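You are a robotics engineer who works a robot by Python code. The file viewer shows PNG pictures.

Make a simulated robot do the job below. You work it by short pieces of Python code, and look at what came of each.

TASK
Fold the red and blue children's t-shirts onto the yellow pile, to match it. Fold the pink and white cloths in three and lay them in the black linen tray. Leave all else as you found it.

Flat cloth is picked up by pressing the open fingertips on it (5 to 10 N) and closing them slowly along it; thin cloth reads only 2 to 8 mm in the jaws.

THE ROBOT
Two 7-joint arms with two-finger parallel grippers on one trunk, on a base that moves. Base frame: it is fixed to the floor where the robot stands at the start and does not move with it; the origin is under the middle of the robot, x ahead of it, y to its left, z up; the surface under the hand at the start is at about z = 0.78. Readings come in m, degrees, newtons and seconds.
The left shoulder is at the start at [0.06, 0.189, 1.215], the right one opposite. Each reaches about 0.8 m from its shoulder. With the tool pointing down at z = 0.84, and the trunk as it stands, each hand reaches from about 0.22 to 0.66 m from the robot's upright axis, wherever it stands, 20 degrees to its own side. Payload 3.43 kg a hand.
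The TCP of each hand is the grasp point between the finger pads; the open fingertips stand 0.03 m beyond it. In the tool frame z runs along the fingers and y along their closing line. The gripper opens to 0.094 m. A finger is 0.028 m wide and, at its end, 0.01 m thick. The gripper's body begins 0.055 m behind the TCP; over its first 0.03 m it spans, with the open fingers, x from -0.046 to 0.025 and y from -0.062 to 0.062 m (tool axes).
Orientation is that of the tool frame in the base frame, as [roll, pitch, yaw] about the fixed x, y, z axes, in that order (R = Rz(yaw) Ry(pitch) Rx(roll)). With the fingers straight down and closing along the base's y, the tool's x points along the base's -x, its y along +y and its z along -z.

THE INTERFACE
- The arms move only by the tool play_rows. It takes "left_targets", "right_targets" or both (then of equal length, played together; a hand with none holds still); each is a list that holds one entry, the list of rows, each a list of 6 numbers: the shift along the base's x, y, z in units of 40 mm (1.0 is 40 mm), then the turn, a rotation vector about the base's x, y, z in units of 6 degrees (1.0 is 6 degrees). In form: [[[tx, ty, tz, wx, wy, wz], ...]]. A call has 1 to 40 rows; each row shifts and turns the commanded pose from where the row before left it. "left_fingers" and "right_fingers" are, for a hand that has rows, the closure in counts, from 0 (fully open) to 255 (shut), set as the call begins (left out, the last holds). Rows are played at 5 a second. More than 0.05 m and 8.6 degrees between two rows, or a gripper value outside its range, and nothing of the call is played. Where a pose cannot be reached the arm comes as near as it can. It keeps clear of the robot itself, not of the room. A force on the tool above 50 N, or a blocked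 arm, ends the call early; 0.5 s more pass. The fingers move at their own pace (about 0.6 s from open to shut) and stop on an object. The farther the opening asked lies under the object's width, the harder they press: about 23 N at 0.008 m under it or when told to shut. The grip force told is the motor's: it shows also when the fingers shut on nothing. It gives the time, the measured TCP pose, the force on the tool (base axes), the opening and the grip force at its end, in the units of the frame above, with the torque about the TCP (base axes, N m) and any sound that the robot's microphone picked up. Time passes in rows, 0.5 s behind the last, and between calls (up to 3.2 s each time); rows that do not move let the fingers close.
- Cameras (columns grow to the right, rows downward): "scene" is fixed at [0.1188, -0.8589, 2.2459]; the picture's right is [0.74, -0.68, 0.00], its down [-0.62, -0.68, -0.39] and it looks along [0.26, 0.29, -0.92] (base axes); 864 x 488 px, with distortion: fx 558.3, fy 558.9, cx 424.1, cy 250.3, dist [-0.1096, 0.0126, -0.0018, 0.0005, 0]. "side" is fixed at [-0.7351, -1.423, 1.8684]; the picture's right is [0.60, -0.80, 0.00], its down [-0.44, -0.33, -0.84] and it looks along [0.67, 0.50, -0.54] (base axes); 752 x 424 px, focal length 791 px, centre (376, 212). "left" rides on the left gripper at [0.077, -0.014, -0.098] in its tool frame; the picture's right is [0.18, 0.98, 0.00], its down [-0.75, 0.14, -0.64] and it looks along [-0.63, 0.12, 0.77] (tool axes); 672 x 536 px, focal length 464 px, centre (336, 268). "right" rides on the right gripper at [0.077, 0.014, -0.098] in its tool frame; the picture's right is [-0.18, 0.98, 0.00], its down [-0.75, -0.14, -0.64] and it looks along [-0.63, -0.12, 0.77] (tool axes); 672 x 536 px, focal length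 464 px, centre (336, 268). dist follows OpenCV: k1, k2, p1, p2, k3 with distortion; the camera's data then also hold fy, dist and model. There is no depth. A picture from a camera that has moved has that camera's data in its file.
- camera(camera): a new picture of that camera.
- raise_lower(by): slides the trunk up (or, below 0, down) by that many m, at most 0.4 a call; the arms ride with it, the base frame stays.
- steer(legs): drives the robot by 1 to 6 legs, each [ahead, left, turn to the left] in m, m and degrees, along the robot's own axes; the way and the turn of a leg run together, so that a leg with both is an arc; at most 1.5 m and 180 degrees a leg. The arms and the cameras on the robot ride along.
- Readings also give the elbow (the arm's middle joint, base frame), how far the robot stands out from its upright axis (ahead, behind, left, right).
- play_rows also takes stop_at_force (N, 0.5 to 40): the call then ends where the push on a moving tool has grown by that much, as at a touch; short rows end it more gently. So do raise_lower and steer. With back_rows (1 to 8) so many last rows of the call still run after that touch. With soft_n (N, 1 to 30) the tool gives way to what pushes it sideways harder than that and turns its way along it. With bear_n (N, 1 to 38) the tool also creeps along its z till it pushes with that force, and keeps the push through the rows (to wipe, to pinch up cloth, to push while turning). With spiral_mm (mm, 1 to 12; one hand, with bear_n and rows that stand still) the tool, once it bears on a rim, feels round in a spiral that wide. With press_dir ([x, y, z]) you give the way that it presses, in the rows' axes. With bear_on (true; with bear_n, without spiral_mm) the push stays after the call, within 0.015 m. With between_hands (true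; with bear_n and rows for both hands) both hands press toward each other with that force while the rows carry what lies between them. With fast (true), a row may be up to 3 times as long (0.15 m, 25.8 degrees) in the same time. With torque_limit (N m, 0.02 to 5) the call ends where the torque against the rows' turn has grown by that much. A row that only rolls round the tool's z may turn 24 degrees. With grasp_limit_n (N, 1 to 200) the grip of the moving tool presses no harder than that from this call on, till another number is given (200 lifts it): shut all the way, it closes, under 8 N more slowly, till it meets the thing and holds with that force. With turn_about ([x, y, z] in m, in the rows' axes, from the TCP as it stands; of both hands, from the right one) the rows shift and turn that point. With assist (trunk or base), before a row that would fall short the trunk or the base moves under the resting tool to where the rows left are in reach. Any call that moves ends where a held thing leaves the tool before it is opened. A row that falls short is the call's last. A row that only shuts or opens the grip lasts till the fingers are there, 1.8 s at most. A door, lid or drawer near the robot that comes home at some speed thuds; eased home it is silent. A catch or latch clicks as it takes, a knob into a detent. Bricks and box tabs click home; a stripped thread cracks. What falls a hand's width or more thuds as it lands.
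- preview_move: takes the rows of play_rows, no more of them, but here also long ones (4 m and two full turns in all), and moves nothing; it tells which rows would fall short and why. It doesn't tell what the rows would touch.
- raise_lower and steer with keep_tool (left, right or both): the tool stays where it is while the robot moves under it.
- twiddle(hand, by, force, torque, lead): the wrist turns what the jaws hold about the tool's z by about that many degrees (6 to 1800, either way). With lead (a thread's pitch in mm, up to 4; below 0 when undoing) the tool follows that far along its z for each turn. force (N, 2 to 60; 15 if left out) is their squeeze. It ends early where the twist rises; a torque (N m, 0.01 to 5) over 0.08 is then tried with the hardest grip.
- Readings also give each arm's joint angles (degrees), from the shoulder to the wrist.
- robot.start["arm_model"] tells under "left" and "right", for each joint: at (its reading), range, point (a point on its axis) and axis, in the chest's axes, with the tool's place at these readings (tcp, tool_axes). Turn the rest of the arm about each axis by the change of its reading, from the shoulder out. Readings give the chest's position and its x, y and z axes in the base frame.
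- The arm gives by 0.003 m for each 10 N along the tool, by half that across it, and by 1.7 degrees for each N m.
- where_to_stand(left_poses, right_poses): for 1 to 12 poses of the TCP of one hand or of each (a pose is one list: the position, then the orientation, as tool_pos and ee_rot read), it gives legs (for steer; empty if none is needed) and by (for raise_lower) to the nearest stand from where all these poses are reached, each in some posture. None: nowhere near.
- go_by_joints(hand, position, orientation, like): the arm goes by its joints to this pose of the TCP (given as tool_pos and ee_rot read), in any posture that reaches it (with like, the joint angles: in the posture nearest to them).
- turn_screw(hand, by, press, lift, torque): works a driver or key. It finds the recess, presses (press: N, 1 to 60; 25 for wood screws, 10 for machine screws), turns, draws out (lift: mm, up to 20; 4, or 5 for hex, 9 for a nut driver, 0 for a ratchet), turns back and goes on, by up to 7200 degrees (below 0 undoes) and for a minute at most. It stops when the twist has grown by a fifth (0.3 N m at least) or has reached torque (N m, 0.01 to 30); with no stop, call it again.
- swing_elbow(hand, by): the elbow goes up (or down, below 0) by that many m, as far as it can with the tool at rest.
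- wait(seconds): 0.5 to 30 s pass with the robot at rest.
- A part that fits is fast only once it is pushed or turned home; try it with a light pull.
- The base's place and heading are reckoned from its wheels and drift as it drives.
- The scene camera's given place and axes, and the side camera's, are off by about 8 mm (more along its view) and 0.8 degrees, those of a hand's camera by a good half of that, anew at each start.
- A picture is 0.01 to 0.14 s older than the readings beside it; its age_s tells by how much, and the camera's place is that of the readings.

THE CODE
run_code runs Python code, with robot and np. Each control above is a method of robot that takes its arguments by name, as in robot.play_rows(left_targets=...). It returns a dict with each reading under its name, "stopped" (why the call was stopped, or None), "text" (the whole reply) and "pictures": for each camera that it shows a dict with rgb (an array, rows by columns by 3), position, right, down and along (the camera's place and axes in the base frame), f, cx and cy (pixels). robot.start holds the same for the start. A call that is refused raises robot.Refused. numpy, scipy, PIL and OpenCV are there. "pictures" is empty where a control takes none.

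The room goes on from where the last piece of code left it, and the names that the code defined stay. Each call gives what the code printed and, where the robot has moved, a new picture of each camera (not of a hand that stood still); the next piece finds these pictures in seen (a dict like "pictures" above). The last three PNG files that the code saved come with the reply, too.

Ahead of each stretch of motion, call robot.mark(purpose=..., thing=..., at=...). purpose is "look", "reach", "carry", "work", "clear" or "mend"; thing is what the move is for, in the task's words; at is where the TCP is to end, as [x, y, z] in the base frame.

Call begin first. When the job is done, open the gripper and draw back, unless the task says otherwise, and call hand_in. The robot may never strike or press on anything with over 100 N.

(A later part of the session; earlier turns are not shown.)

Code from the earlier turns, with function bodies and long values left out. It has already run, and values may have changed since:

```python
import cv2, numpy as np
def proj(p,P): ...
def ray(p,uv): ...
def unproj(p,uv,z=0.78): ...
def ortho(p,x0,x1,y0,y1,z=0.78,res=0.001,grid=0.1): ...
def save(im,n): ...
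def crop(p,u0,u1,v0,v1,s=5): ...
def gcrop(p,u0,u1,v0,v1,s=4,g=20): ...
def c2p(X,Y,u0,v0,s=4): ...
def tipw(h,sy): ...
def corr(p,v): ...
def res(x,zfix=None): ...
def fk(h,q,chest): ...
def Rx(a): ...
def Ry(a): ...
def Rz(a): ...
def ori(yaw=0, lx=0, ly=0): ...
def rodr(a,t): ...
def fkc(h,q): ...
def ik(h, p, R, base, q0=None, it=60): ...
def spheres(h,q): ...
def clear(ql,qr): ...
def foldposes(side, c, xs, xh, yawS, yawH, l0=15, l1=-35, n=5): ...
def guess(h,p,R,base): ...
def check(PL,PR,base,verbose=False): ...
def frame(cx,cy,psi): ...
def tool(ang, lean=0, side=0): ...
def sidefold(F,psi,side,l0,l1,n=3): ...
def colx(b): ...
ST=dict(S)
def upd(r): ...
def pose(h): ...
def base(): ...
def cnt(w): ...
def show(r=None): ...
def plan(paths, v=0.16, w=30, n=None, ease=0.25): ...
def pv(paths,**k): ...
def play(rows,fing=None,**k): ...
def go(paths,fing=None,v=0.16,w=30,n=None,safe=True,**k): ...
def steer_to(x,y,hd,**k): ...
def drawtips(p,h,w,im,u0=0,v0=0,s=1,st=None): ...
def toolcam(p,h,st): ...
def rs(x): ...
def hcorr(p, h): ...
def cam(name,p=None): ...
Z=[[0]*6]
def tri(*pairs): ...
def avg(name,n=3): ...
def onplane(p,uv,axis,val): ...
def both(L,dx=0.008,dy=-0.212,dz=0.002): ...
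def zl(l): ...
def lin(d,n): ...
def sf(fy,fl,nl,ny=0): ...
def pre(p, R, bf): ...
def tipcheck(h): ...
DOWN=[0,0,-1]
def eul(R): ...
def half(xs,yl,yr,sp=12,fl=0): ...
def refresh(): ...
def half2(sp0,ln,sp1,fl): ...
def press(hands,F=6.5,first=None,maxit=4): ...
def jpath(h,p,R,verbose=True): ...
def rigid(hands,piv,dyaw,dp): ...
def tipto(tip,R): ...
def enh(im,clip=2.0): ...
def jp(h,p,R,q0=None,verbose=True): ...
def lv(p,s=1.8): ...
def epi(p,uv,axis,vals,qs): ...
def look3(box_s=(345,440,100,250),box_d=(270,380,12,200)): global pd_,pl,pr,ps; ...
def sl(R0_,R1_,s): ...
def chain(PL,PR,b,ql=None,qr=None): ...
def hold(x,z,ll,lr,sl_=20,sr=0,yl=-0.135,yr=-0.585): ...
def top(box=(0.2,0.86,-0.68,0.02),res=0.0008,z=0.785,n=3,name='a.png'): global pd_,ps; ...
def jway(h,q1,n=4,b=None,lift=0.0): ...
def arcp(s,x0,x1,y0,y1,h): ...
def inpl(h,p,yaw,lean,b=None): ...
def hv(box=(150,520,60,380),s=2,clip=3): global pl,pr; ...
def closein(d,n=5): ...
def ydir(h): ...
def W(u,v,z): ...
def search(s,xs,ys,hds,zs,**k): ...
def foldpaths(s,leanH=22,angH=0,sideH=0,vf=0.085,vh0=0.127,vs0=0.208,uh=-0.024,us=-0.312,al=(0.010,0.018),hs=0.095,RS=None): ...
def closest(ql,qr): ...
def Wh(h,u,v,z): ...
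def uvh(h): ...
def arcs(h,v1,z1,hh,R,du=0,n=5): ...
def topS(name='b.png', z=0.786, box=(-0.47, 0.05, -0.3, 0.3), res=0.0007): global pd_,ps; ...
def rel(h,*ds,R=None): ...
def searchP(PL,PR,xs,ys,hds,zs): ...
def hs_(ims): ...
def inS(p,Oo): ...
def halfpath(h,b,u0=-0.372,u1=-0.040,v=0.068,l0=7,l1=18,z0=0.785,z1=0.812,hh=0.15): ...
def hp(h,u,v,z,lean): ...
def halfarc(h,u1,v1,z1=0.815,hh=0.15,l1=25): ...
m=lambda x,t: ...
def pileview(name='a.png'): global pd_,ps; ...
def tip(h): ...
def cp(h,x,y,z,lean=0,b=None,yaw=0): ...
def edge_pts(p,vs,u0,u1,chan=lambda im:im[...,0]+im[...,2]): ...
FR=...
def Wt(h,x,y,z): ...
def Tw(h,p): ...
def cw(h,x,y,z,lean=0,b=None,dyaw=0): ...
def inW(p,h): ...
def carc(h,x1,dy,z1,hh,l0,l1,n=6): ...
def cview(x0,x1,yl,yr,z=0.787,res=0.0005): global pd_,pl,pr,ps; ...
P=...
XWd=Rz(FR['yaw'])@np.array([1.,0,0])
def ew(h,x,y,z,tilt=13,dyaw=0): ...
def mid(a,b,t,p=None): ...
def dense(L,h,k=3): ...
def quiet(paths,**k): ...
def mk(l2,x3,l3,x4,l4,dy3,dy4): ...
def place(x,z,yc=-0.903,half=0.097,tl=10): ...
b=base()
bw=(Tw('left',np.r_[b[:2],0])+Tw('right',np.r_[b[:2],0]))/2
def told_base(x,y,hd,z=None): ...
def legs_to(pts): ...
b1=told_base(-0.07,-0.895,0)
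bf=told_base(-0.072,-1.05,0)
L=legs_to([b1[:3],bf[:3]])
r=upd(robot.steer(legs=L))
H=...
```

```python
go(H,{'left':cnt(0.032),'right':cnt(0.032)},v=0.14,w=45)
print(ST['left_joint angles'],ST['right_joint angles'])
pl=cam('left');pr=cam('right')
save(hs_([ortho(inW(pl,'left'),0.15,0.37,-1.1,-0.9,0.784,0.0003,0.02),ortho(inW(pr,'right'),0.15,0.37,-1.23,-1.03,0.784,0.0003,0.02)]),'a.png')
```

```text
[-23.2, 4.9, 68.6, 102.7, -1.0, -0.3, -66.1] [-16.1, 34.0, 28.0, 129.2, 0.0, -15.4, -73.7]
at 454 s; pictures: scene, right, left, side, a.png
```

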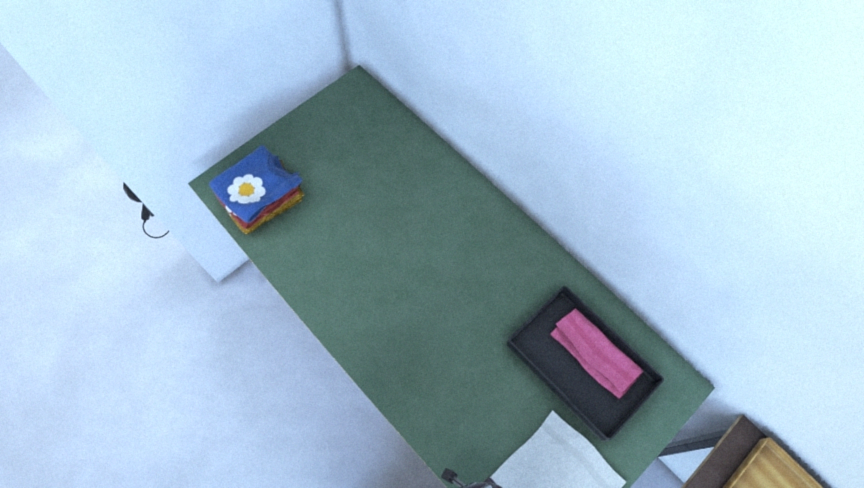

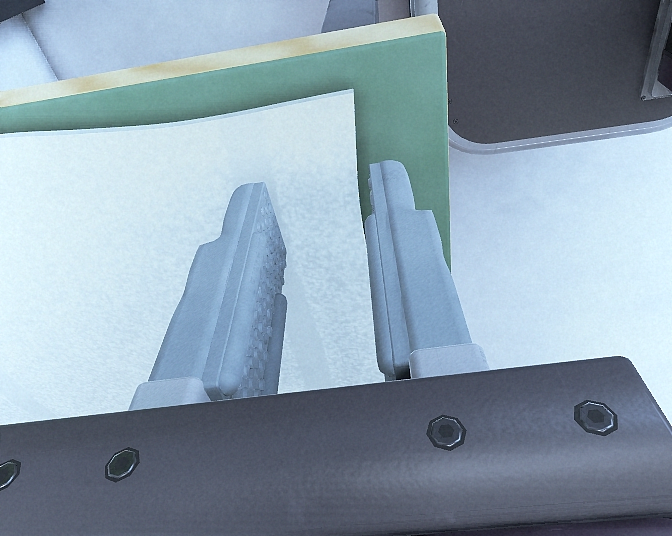

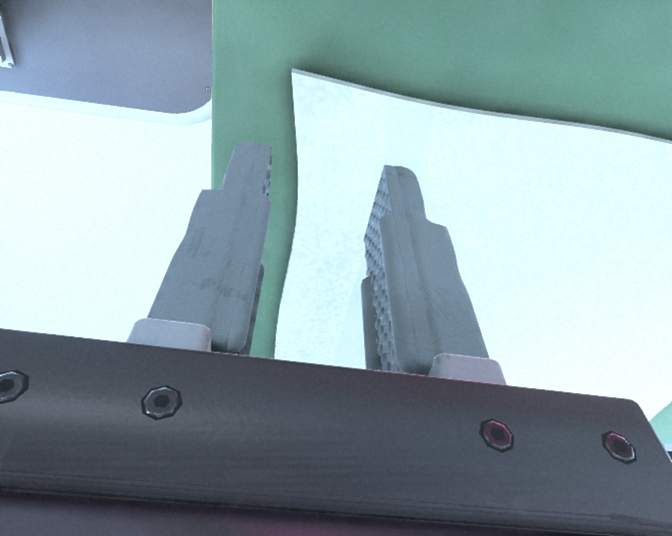

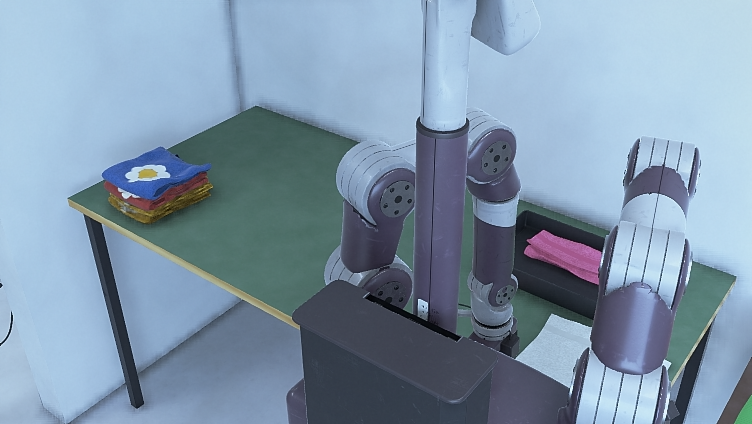

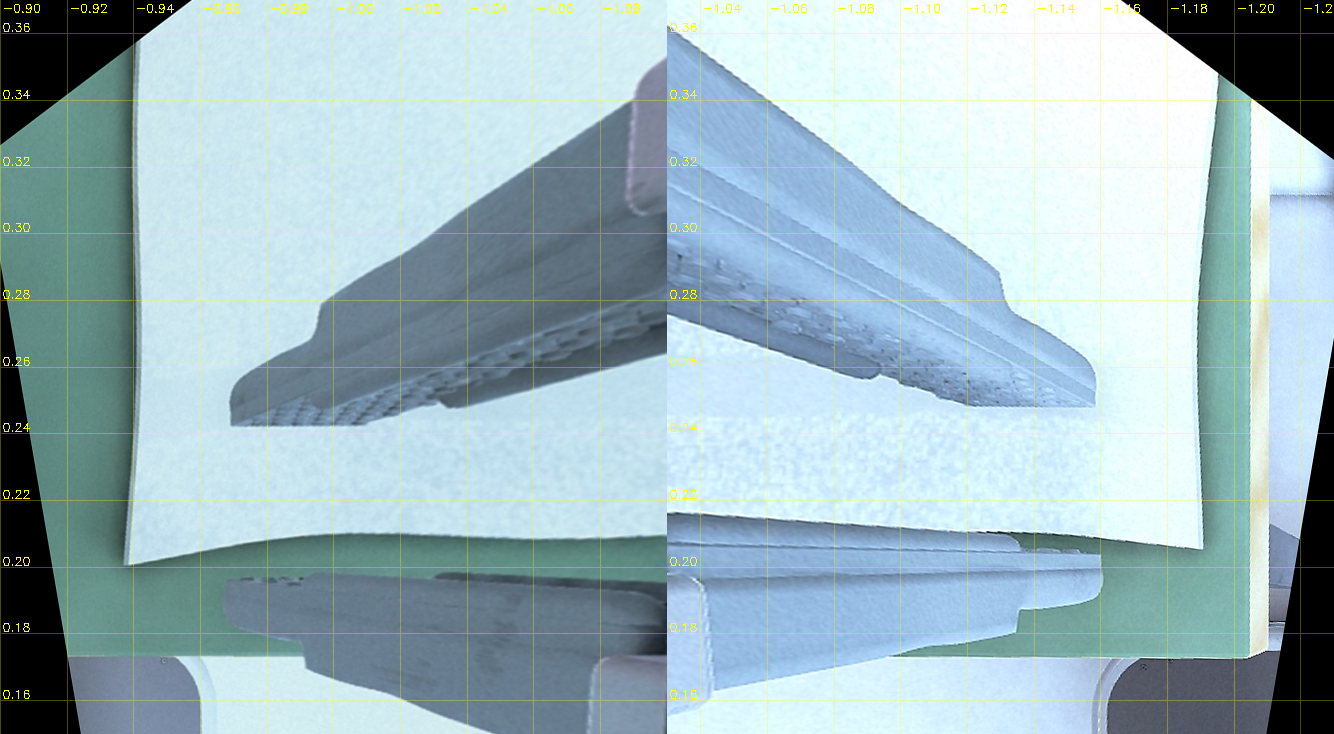

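```python
Q={'left':[cw('left',0.2145,-0.957,0.787,4)],'right':[cw('right',0.2185,-1.172,0.789,4)]}
go(Q,v=0.06)
r=play({h:Z*7 for h in Q},bear_n=6.5,press_dir=DOWN)
for h in P: print(Tw(h,tip(h)).round(4),ST[h+'_force'],ST[h+'_torque'],ST[h+'_gripper_width'],ST[h+'_joint angles'])
hv((220,500,60,320),2,1.5)
```

```text
[ 0.2138 -0.9573  0.7811] [-0.3, -2.3, 8.7] [0.09, 0.05, 0.03] 0.0321 [-22.7, 19.4, 66.0, 98.4, -0.4, -7.9, -67.1]
[ 0.2181 -1.171   0.7828] [-1.6, 0.9, 6.5] [-0.12, -0.13, 0.02] 0.033 [-16.2, 42.2, 32.0, 120.9, 1.0, -19.1, -74.5]
at 457 s; pictures: scene, right, left, side, a.png
```

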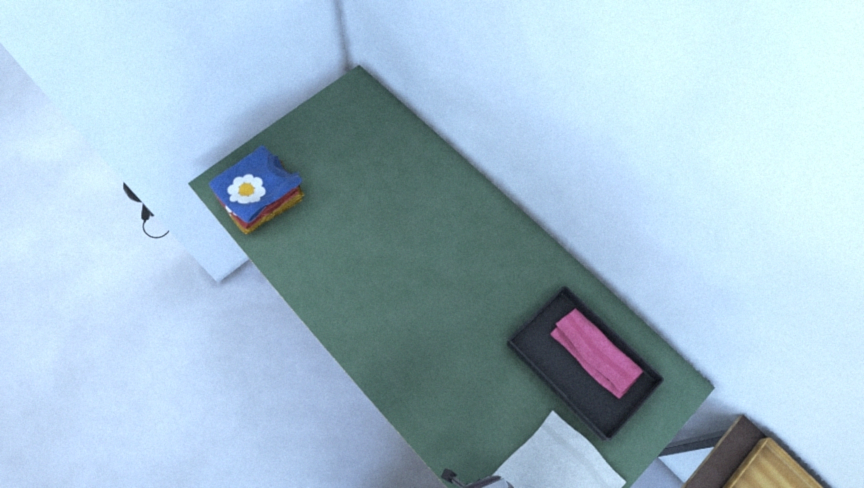

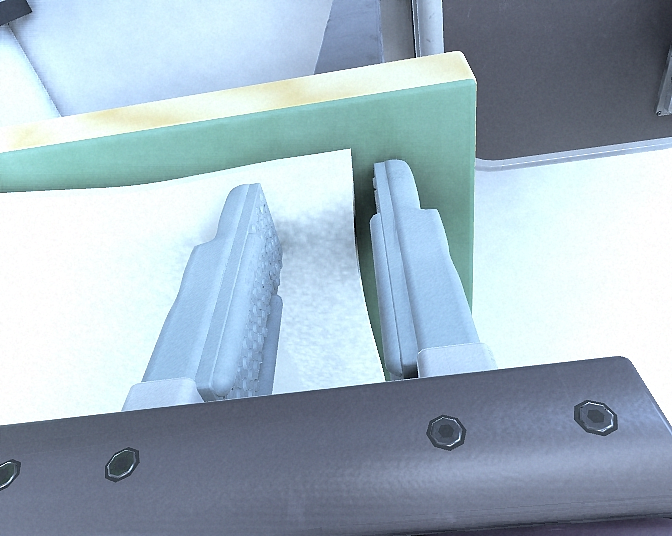

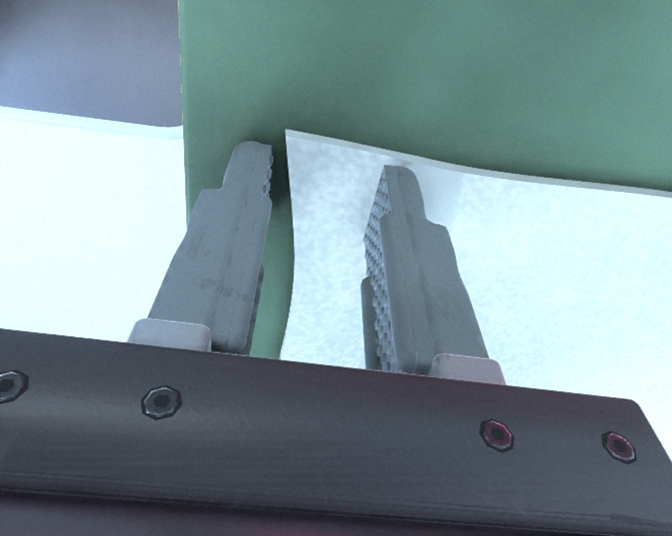

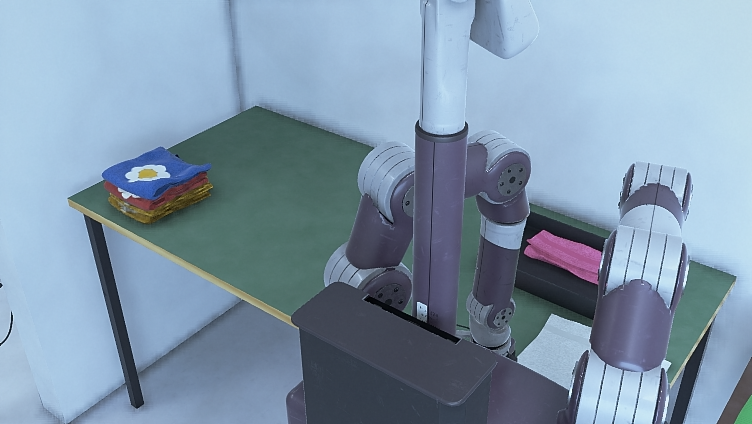

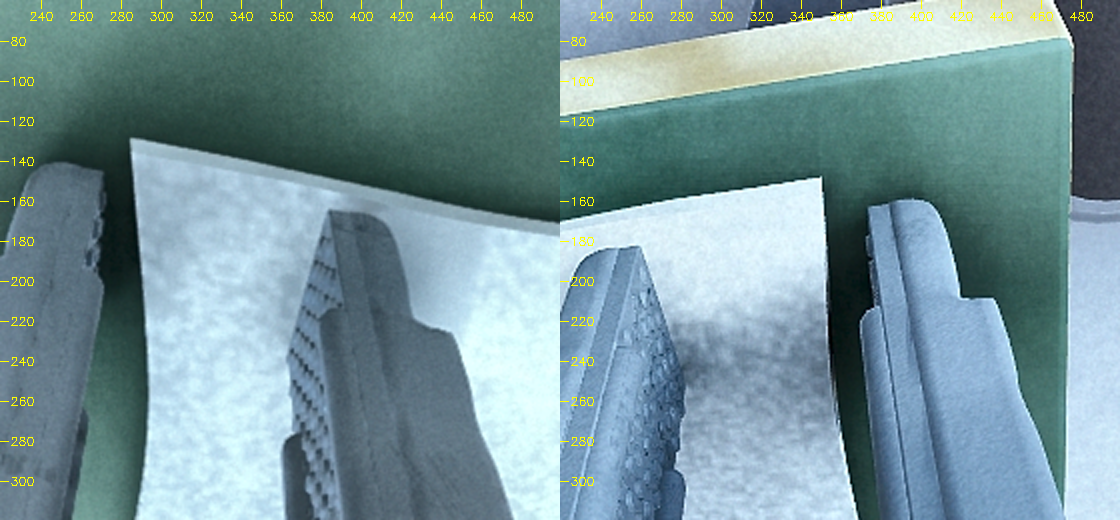

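```python
robot.mark(purpose='work',thing='white cloth',at=list(map(float,cw('left',0.36,-0.957,0.805,-20)[0])))
closein({'left':XWd*0.014,'right':XWd*0.014},6)
for h in P: print(Tw(h,tip(h)).round(4),ST[h+'_force'],ST[h+'_gripper_width'])
hv((220,500,60,320),2,1.5)
```

```text
[ 0.2252 -0.9576  0.783 ] [-3.7, -0.8, 14.3] 0.0057
[ 0.2307 -1.171   0.7835] [-2.3, 0.8, 8.0] 0.0037
at 459 s; pictures: scene, right, left, side, a.png
```

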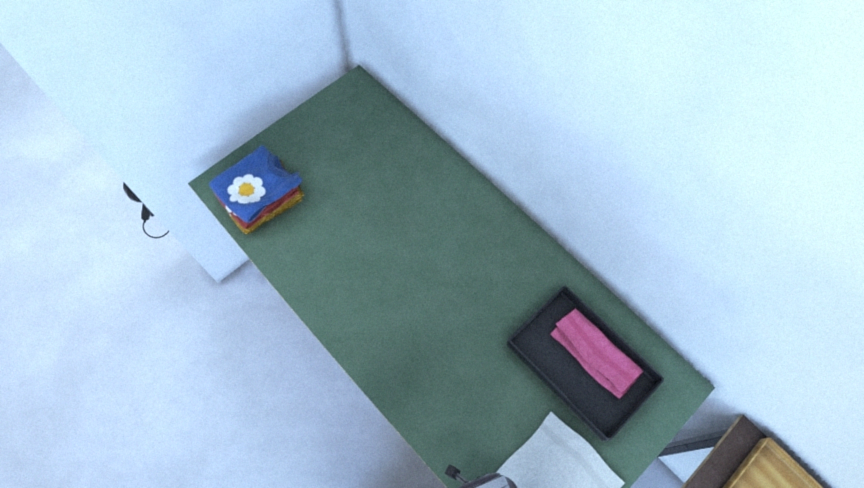

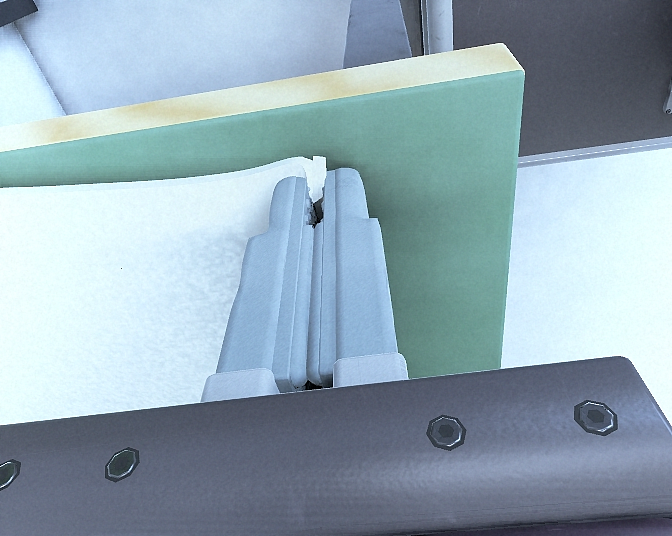

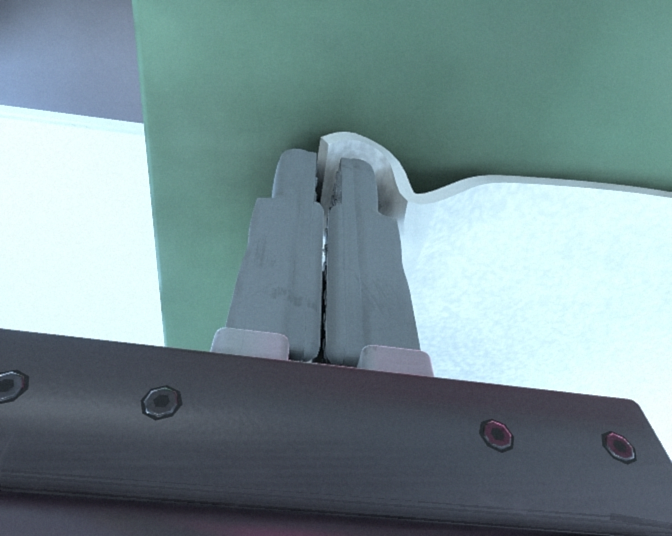

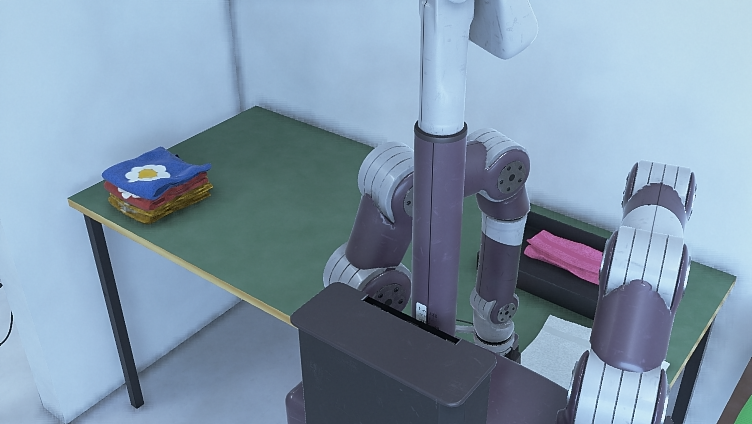

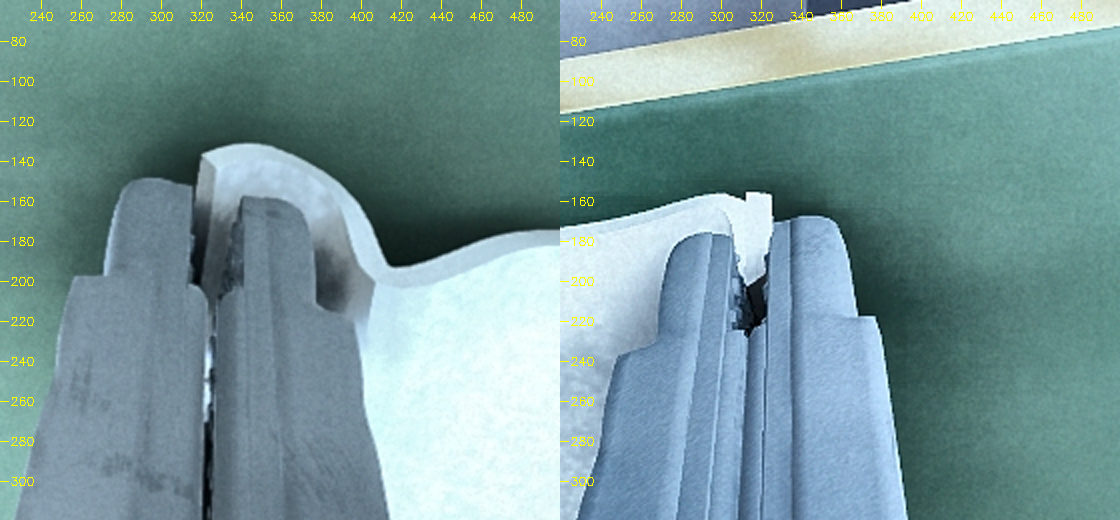

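```python
Q={'left':[cw('left',0.229,-0.957,0.81,-2),cw('left',0.25,-0.957,0.847,-9),cw('left',0.285,-0.957,0.866,-15)],
   'right':[cw('right',0.234,-1.171,0.808,-2),cw('right',0.254,-1.171,0.842,-9),cw('right',0.288,-1.171,0.859,-15)]}
print(quiet(Q,v=0.07,w=20))
go(Q,{'left':255,'right':255},v=0.07,w=20,grasp_limit_n=200)
for h in P: print(Tw(h,tip(h)).round(4),ST[h+'_force'],ST[h+'_gripper_width'],ST[h+'_joint angles'])
hv((160,560,20,360),2,1.5)
```

```text
(11, 'every row is in reach')
[ 0.2879 -0.9565  0.8615] [-0.2, -2.3, 0.1] 0.0029 [-17.7, 27.8, 43.0, 85.7, -0.2, 38.2, -72.4]
[ 0.2906 -1.1708  0.8563] [0.4, 2.4, 0.4] 0.0037 [-12.3, 44.1, 14.2, 104.5, 0.2, 32.1, -77.6]
at 461 s; pictures: scene, right, left, side, a.png
```

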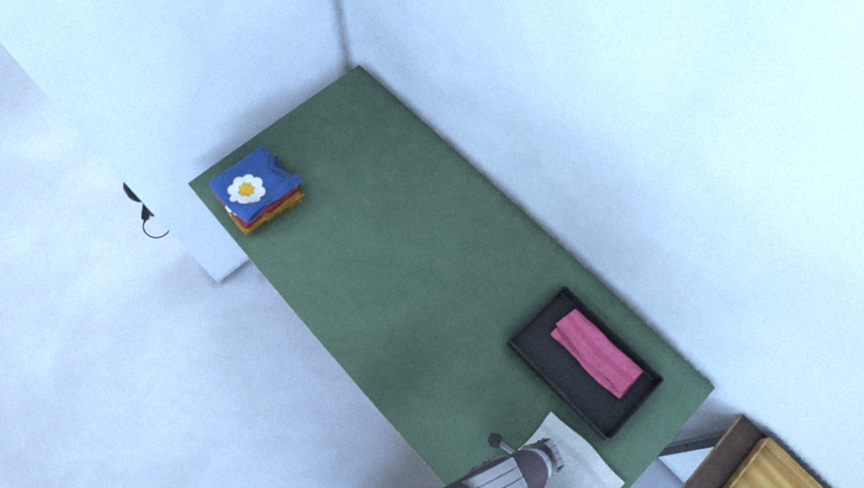

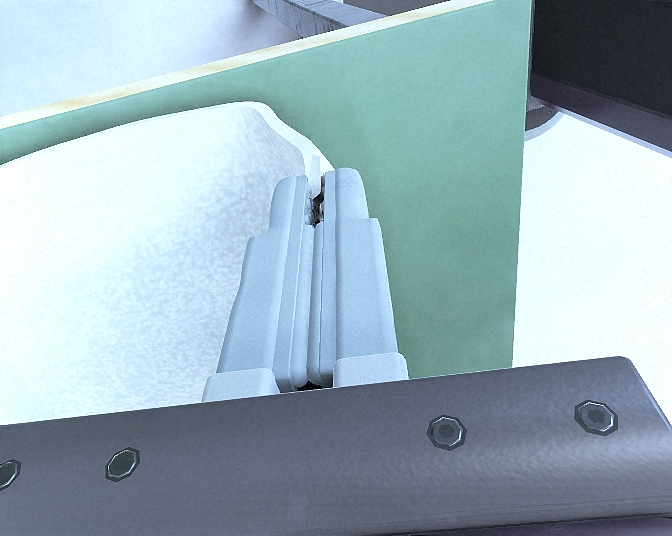

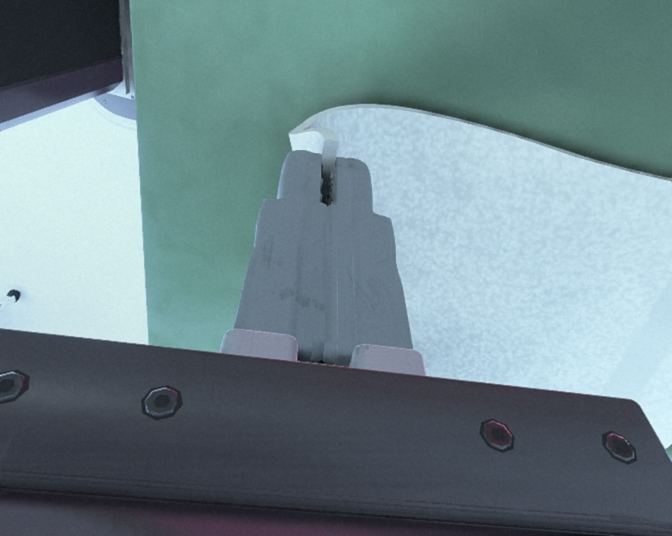

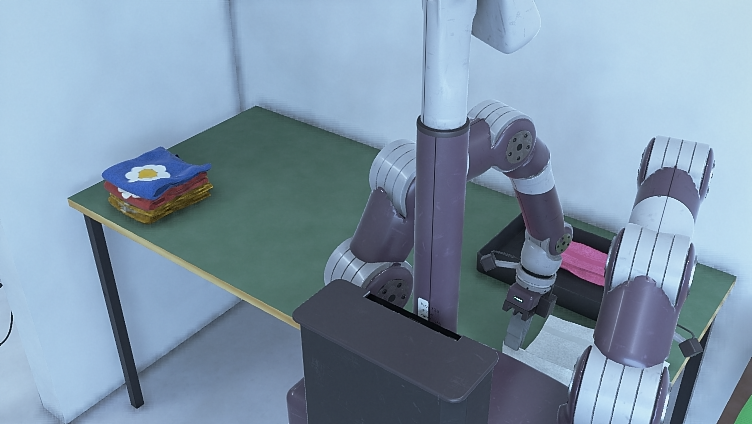

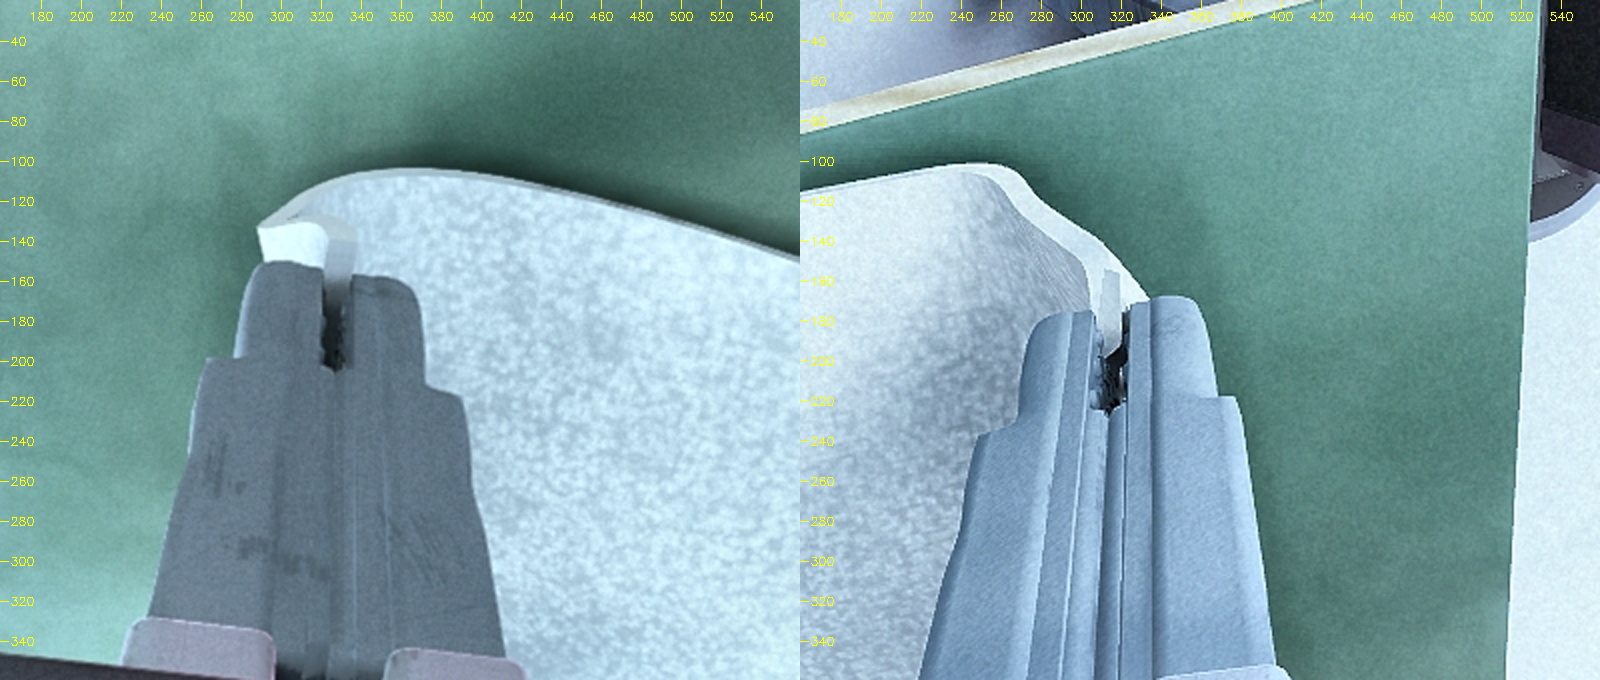

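```python
Q={'left':[cw('left',0.325,-0.957,0.858,-18),cw('left',0.357,-0.958,0.835,-18),cw('left',0.372,-0.959,0.810,-17)],
   'right':[cw('right',0.323,-1.172,0.852,-18),cw('right',0.350,-1.173,0.832,-18),cw('right',0.362,-1.174,0.810,-17)]}
print(quiet(Q,v=0.07,w=20))
go(Q,v=0.07,w=20)
for h in P: print(Tw(h,tip(h)).round(4),ST[h+'_force'],ST[h+'_gripper_width'],ST[h+'_joint angles'])
pl=cam('left');pr=cam('right')
save(hs_([ortho(inW(pl,'left'),0.25,0.5,-1.1,-0.9,0.789,0.0004,0.02),ortho(inW(pr,'right'),0.25,0.5,-1.23,-1.03,0.789,0.0004,0.02)]),'a.png')
```

```text
(10, 'every row is in reach')
[ 0.372  -0.9595  0.81  ] [-0.9, -2.6, 0.2] 0.0029 [-14.5, 52.1, 32.2, 62.2, -0.2, 50.3, -75.5]
[ 0.3619 -1.1738  0.8096] [0.4, 2.9, 0.6] 0.0037 [-9.6, 61.4, 8.8, 82.9, 0.1, 43.7, -80.3]
at 464 s; pictures: scene, right, left, side, a.png
```

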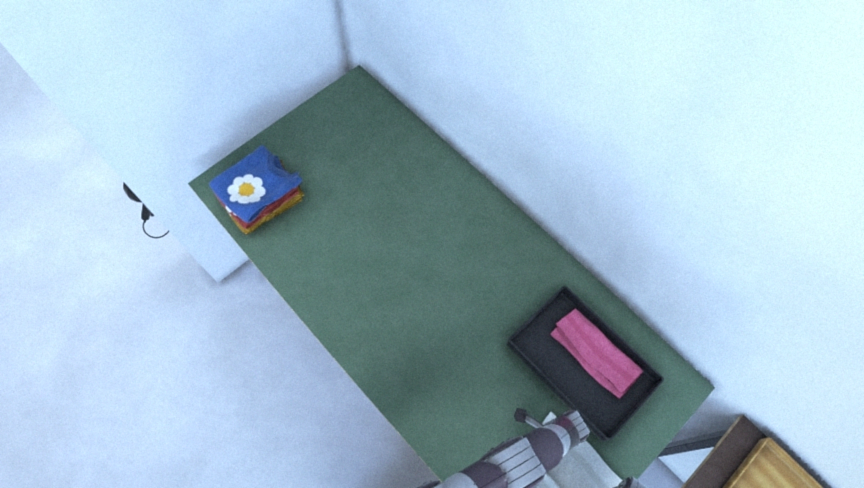

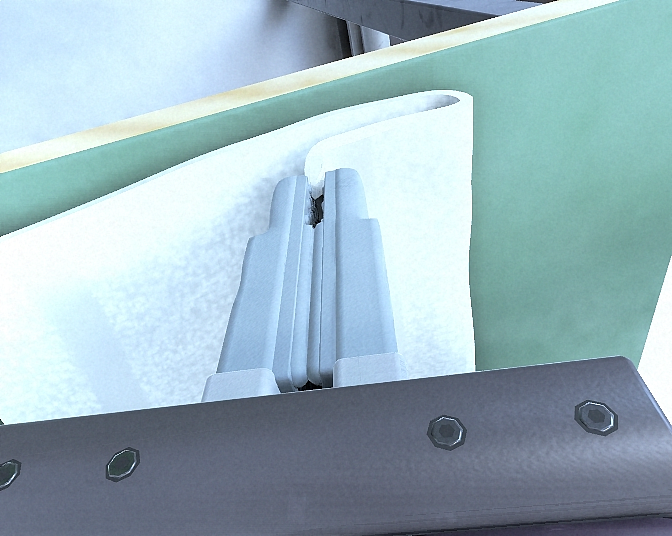

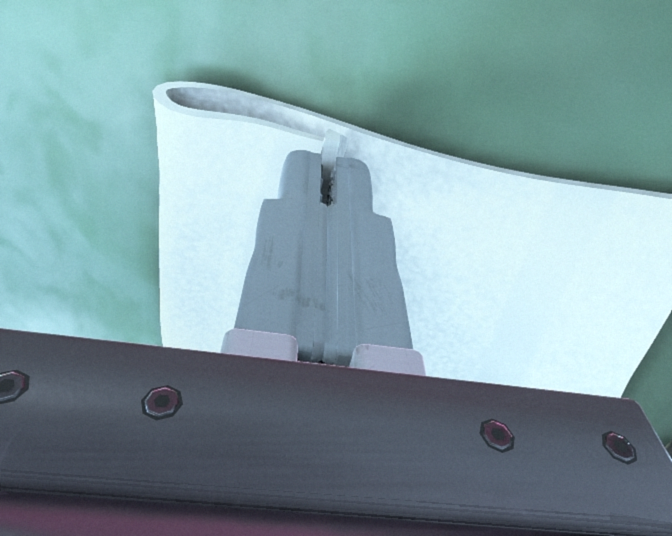

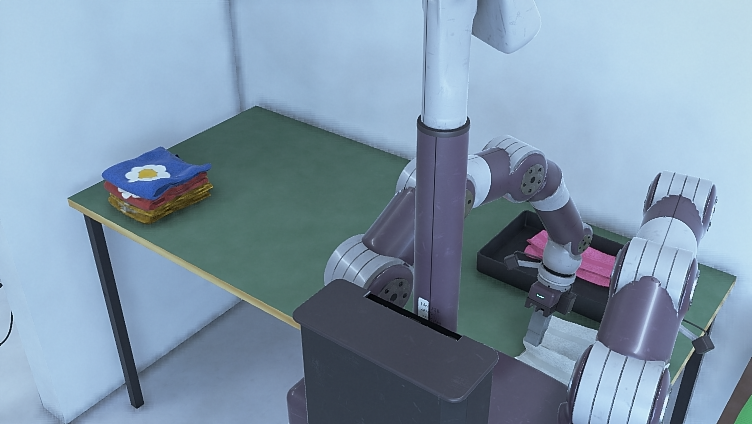

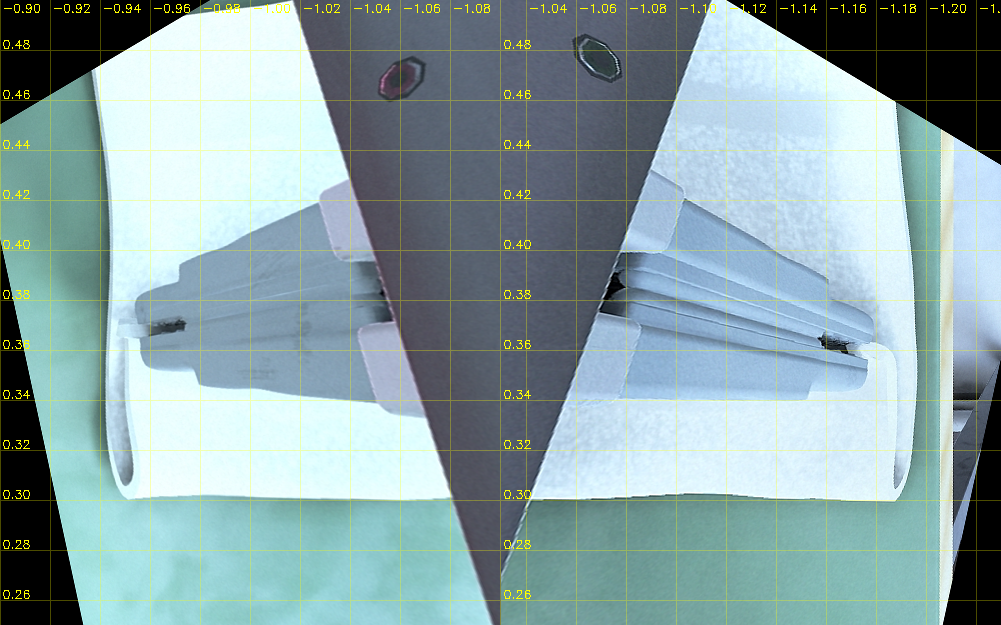

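```python
ps=avg('scene',3);pd_=avg('side',2)
save(hs_([enh(ortho(p,0.28,0.56,-1.23,-0.88,0.785,0.0005,0.02),1.5) for p in(ps,pd_)]),'b.png')
print(unproj(inW(pl,'left'),[[670,318],[622,397]],0.786))
save(np.hstack([gcrop(pl,500,672,250,420,3),gcrop(pr,0,172,300,470,3)]),'c.png')
```

```text
[[ 0.49730079 -0.97830369  0.786     ]
 [ 0.50256375 -1.01872006  0.786     ]]
at 464 s; pictures: b.png, c.png
```

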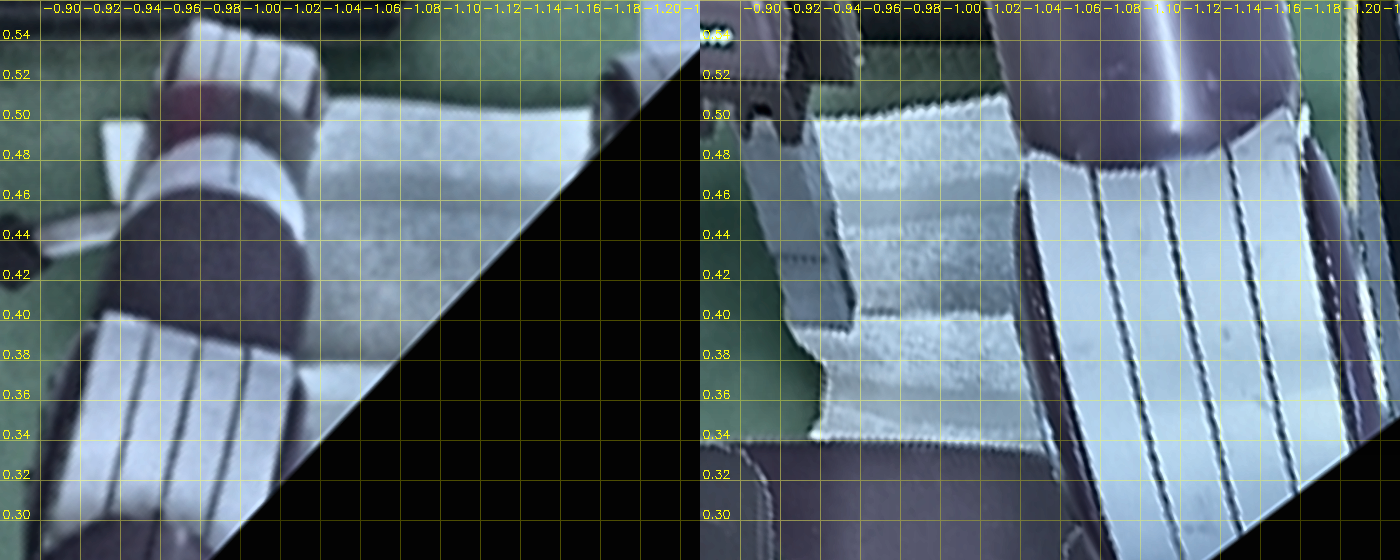

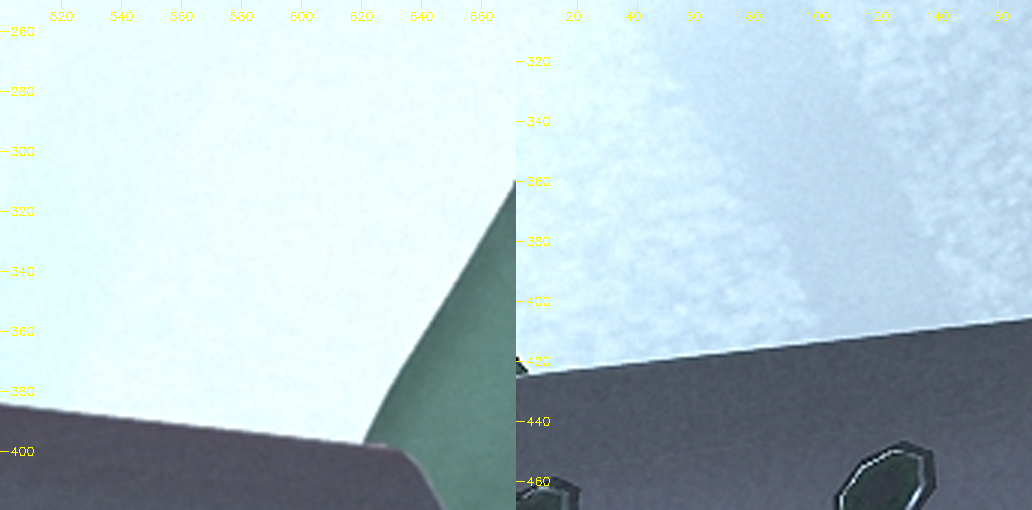

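```python
go({'left':[cw('left',0.364,-0.958,0.804,-17)],'right':[cw('right',0.362,-1.175,0.804,-17)]},v=0.04)
pl=cam('left');pr=cam('right')
save(hs_([ortho(inW(pl,'left'),0.25,0.5,-1.1,-0.9,0.789,0.0004,0.02),ortho(inW(pr,'right'),0.25,0.5,-1.23,-1.03,0.789,0.0004,0.02)]),'b.png')
S={'left':[cw('left',0.382,-0.958,0.811,-12),cw('left',0.412,-0.958,0.813,-7),cw('left',0.45,-0.957,0.825,-4)],
   'right':[cw('right',0.380,-1.175,0.810,-12),cw('right',0.412,-1.174,0.813,-7),cw('right',0.455,-1.172,0.825,-4)]}
robot.mark(purpose='clear',thing='white cloth',at=list(map(float,S['left'][-1][0])))
go(S,{'left':cnt(0.033),'right':cnt(0.033)},v=0.07,w=20)
for h in P: print(Tw(h,tip(h)).round(4),ST[h+'_force'],ST[h+'_gripper_width'],ST[h+'_joint angles'])
pl=cam('left');pr=cam('right')
save(hs_([enh(ortho(inW(pl,'left'),0.28,0.55,-1.1,-0.9,0.786,0.0004,0.02),1.5),enh(ortho(inW(pr,'right'),0.28,0.55,-1.23,-1.03,0.786,0.0004,0.02),1.5)]),'a.png')
```

```text
[ 0.4489 -0.9564  0.8243] [-0.1, -0.5, 0.3] 0.0329 [-11.9, 52.6, 30.0, 57.8, -0.3, 43.5, -78.1]
[ 0.4552 -1.1727  0.8253] [0.3, 0.7, 0.4] 0.0327 [-8.0, 64.1, 5.5, 73.4, -0.5, 40.9, -81.7]
at 467 s; pictures: scene, right, left, side, b.png, a.png
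```

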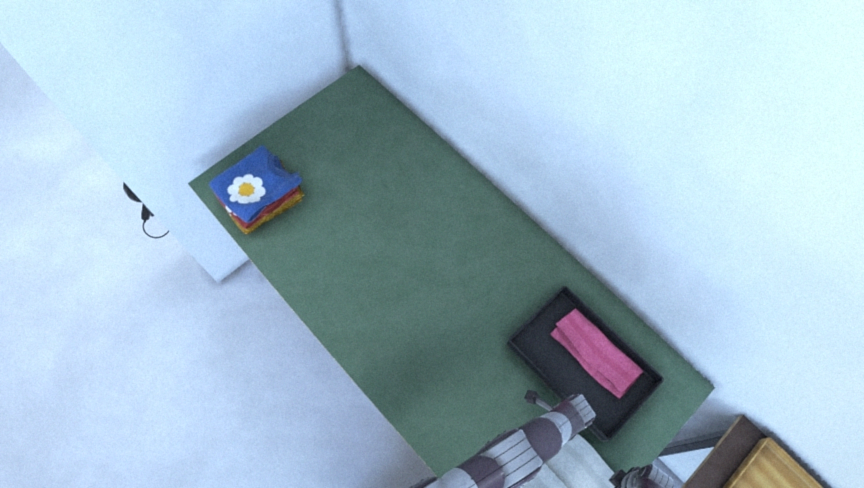

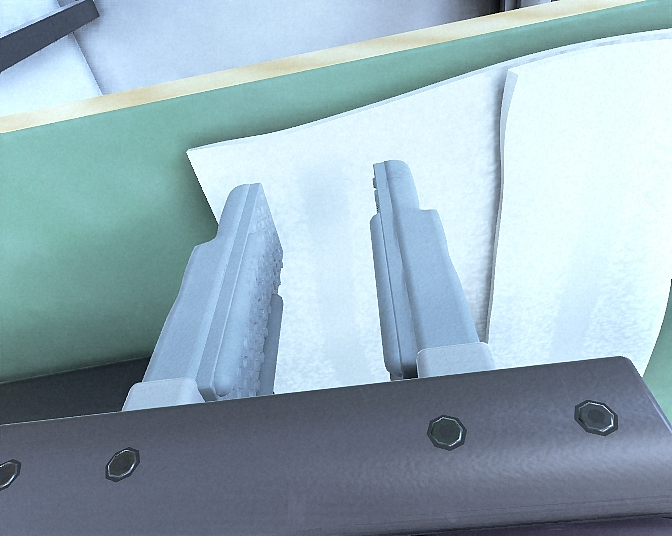

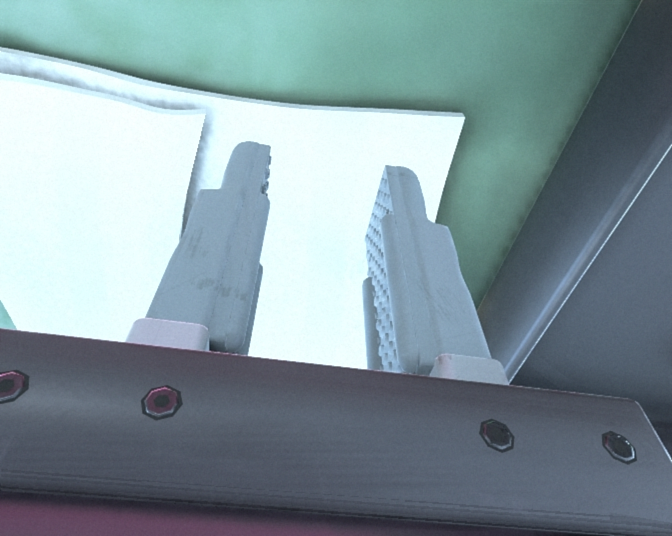

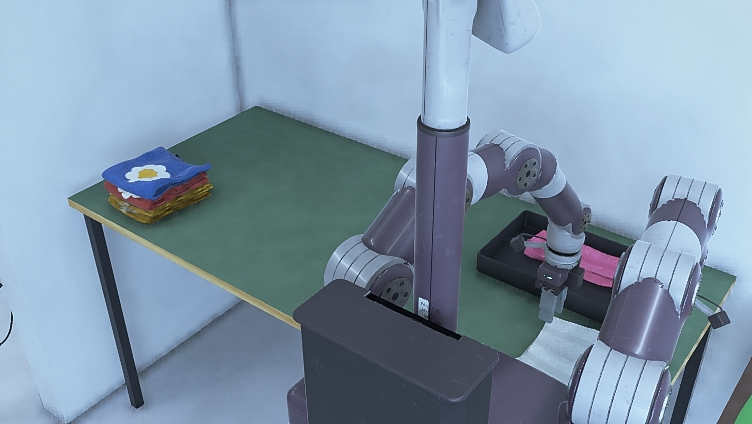

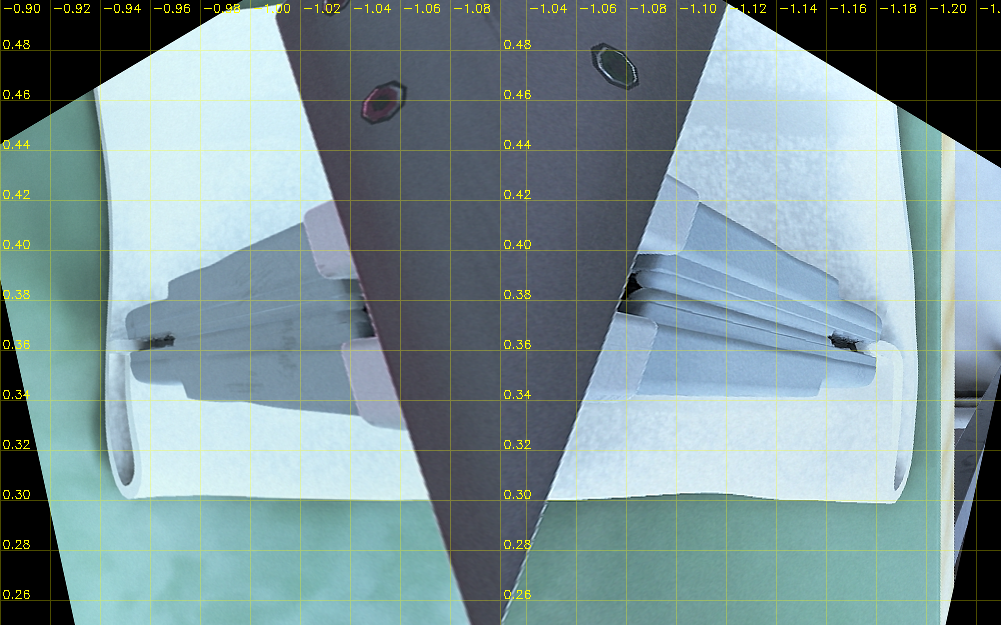

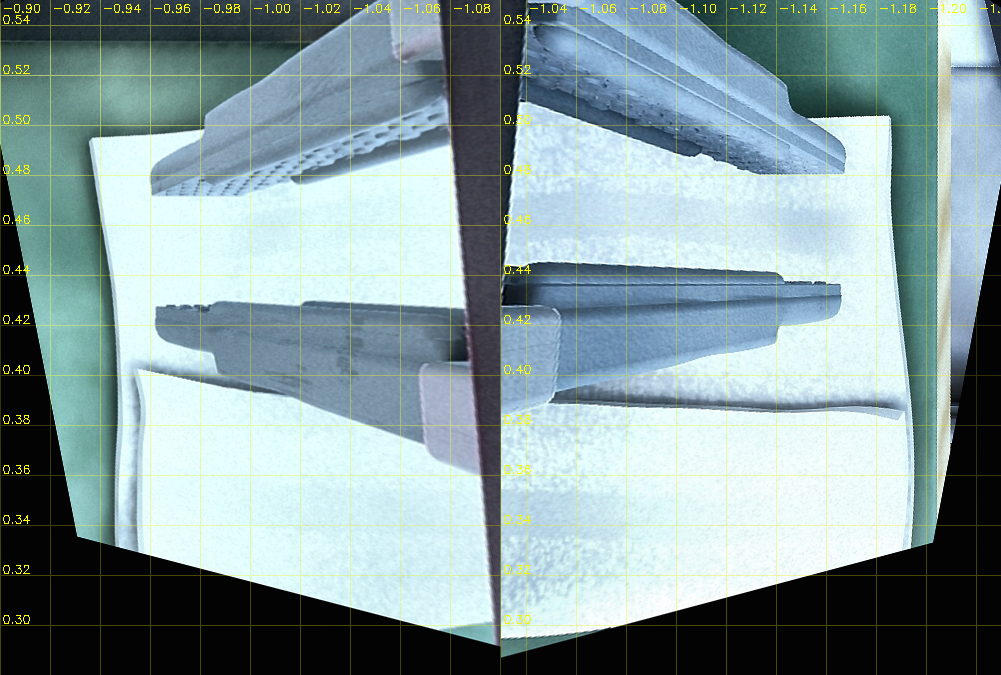

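```python
Q={'left':[cw('left',0.479,-0.956,0.81,-3),cw('left',0.4835,-0.955,0.788,-3)],'right':[cw('right',0.487,-1.170,0.812,-3),cw('right',0.491,-1.169,0.791,-3)]}
robot.mark(purpose='reach',thing='white cloth',at=list(map(float,Q['left'][-1][0])))
go(Q,v=0.07)
r=play({h:Z*7 for h in Q},bear_n=6.5,press_dir=DOWN)
for h in P: print(Tw(h,tip(h)).round(4),ST[h+'_force'],ST[h+'_torque'],ST[h+'_gripper_width'],ST[h+'_joint angles'])
hv((220,500,60,320),2,1.5)
```

```text
[ 0.4837 -0.9549  0.7796] [0.3, 0.6, 7.1] [0.04, 0.17, -0.02] 0.0329 [-10.8, 68.3, 22.8, 44.8, -0.1, 47.4, -79.3]
[ 0.4905 -1.1687  0.7844] [0.1, 0.3, 5.7] [-0.05, 0.09, 0.02] 0.0329 [-7.6, 77.5, 1.7, 57.8, 0.4, 46.1, -82.4]
at 471 s; pictures: scene, right, left, side, a.png
```

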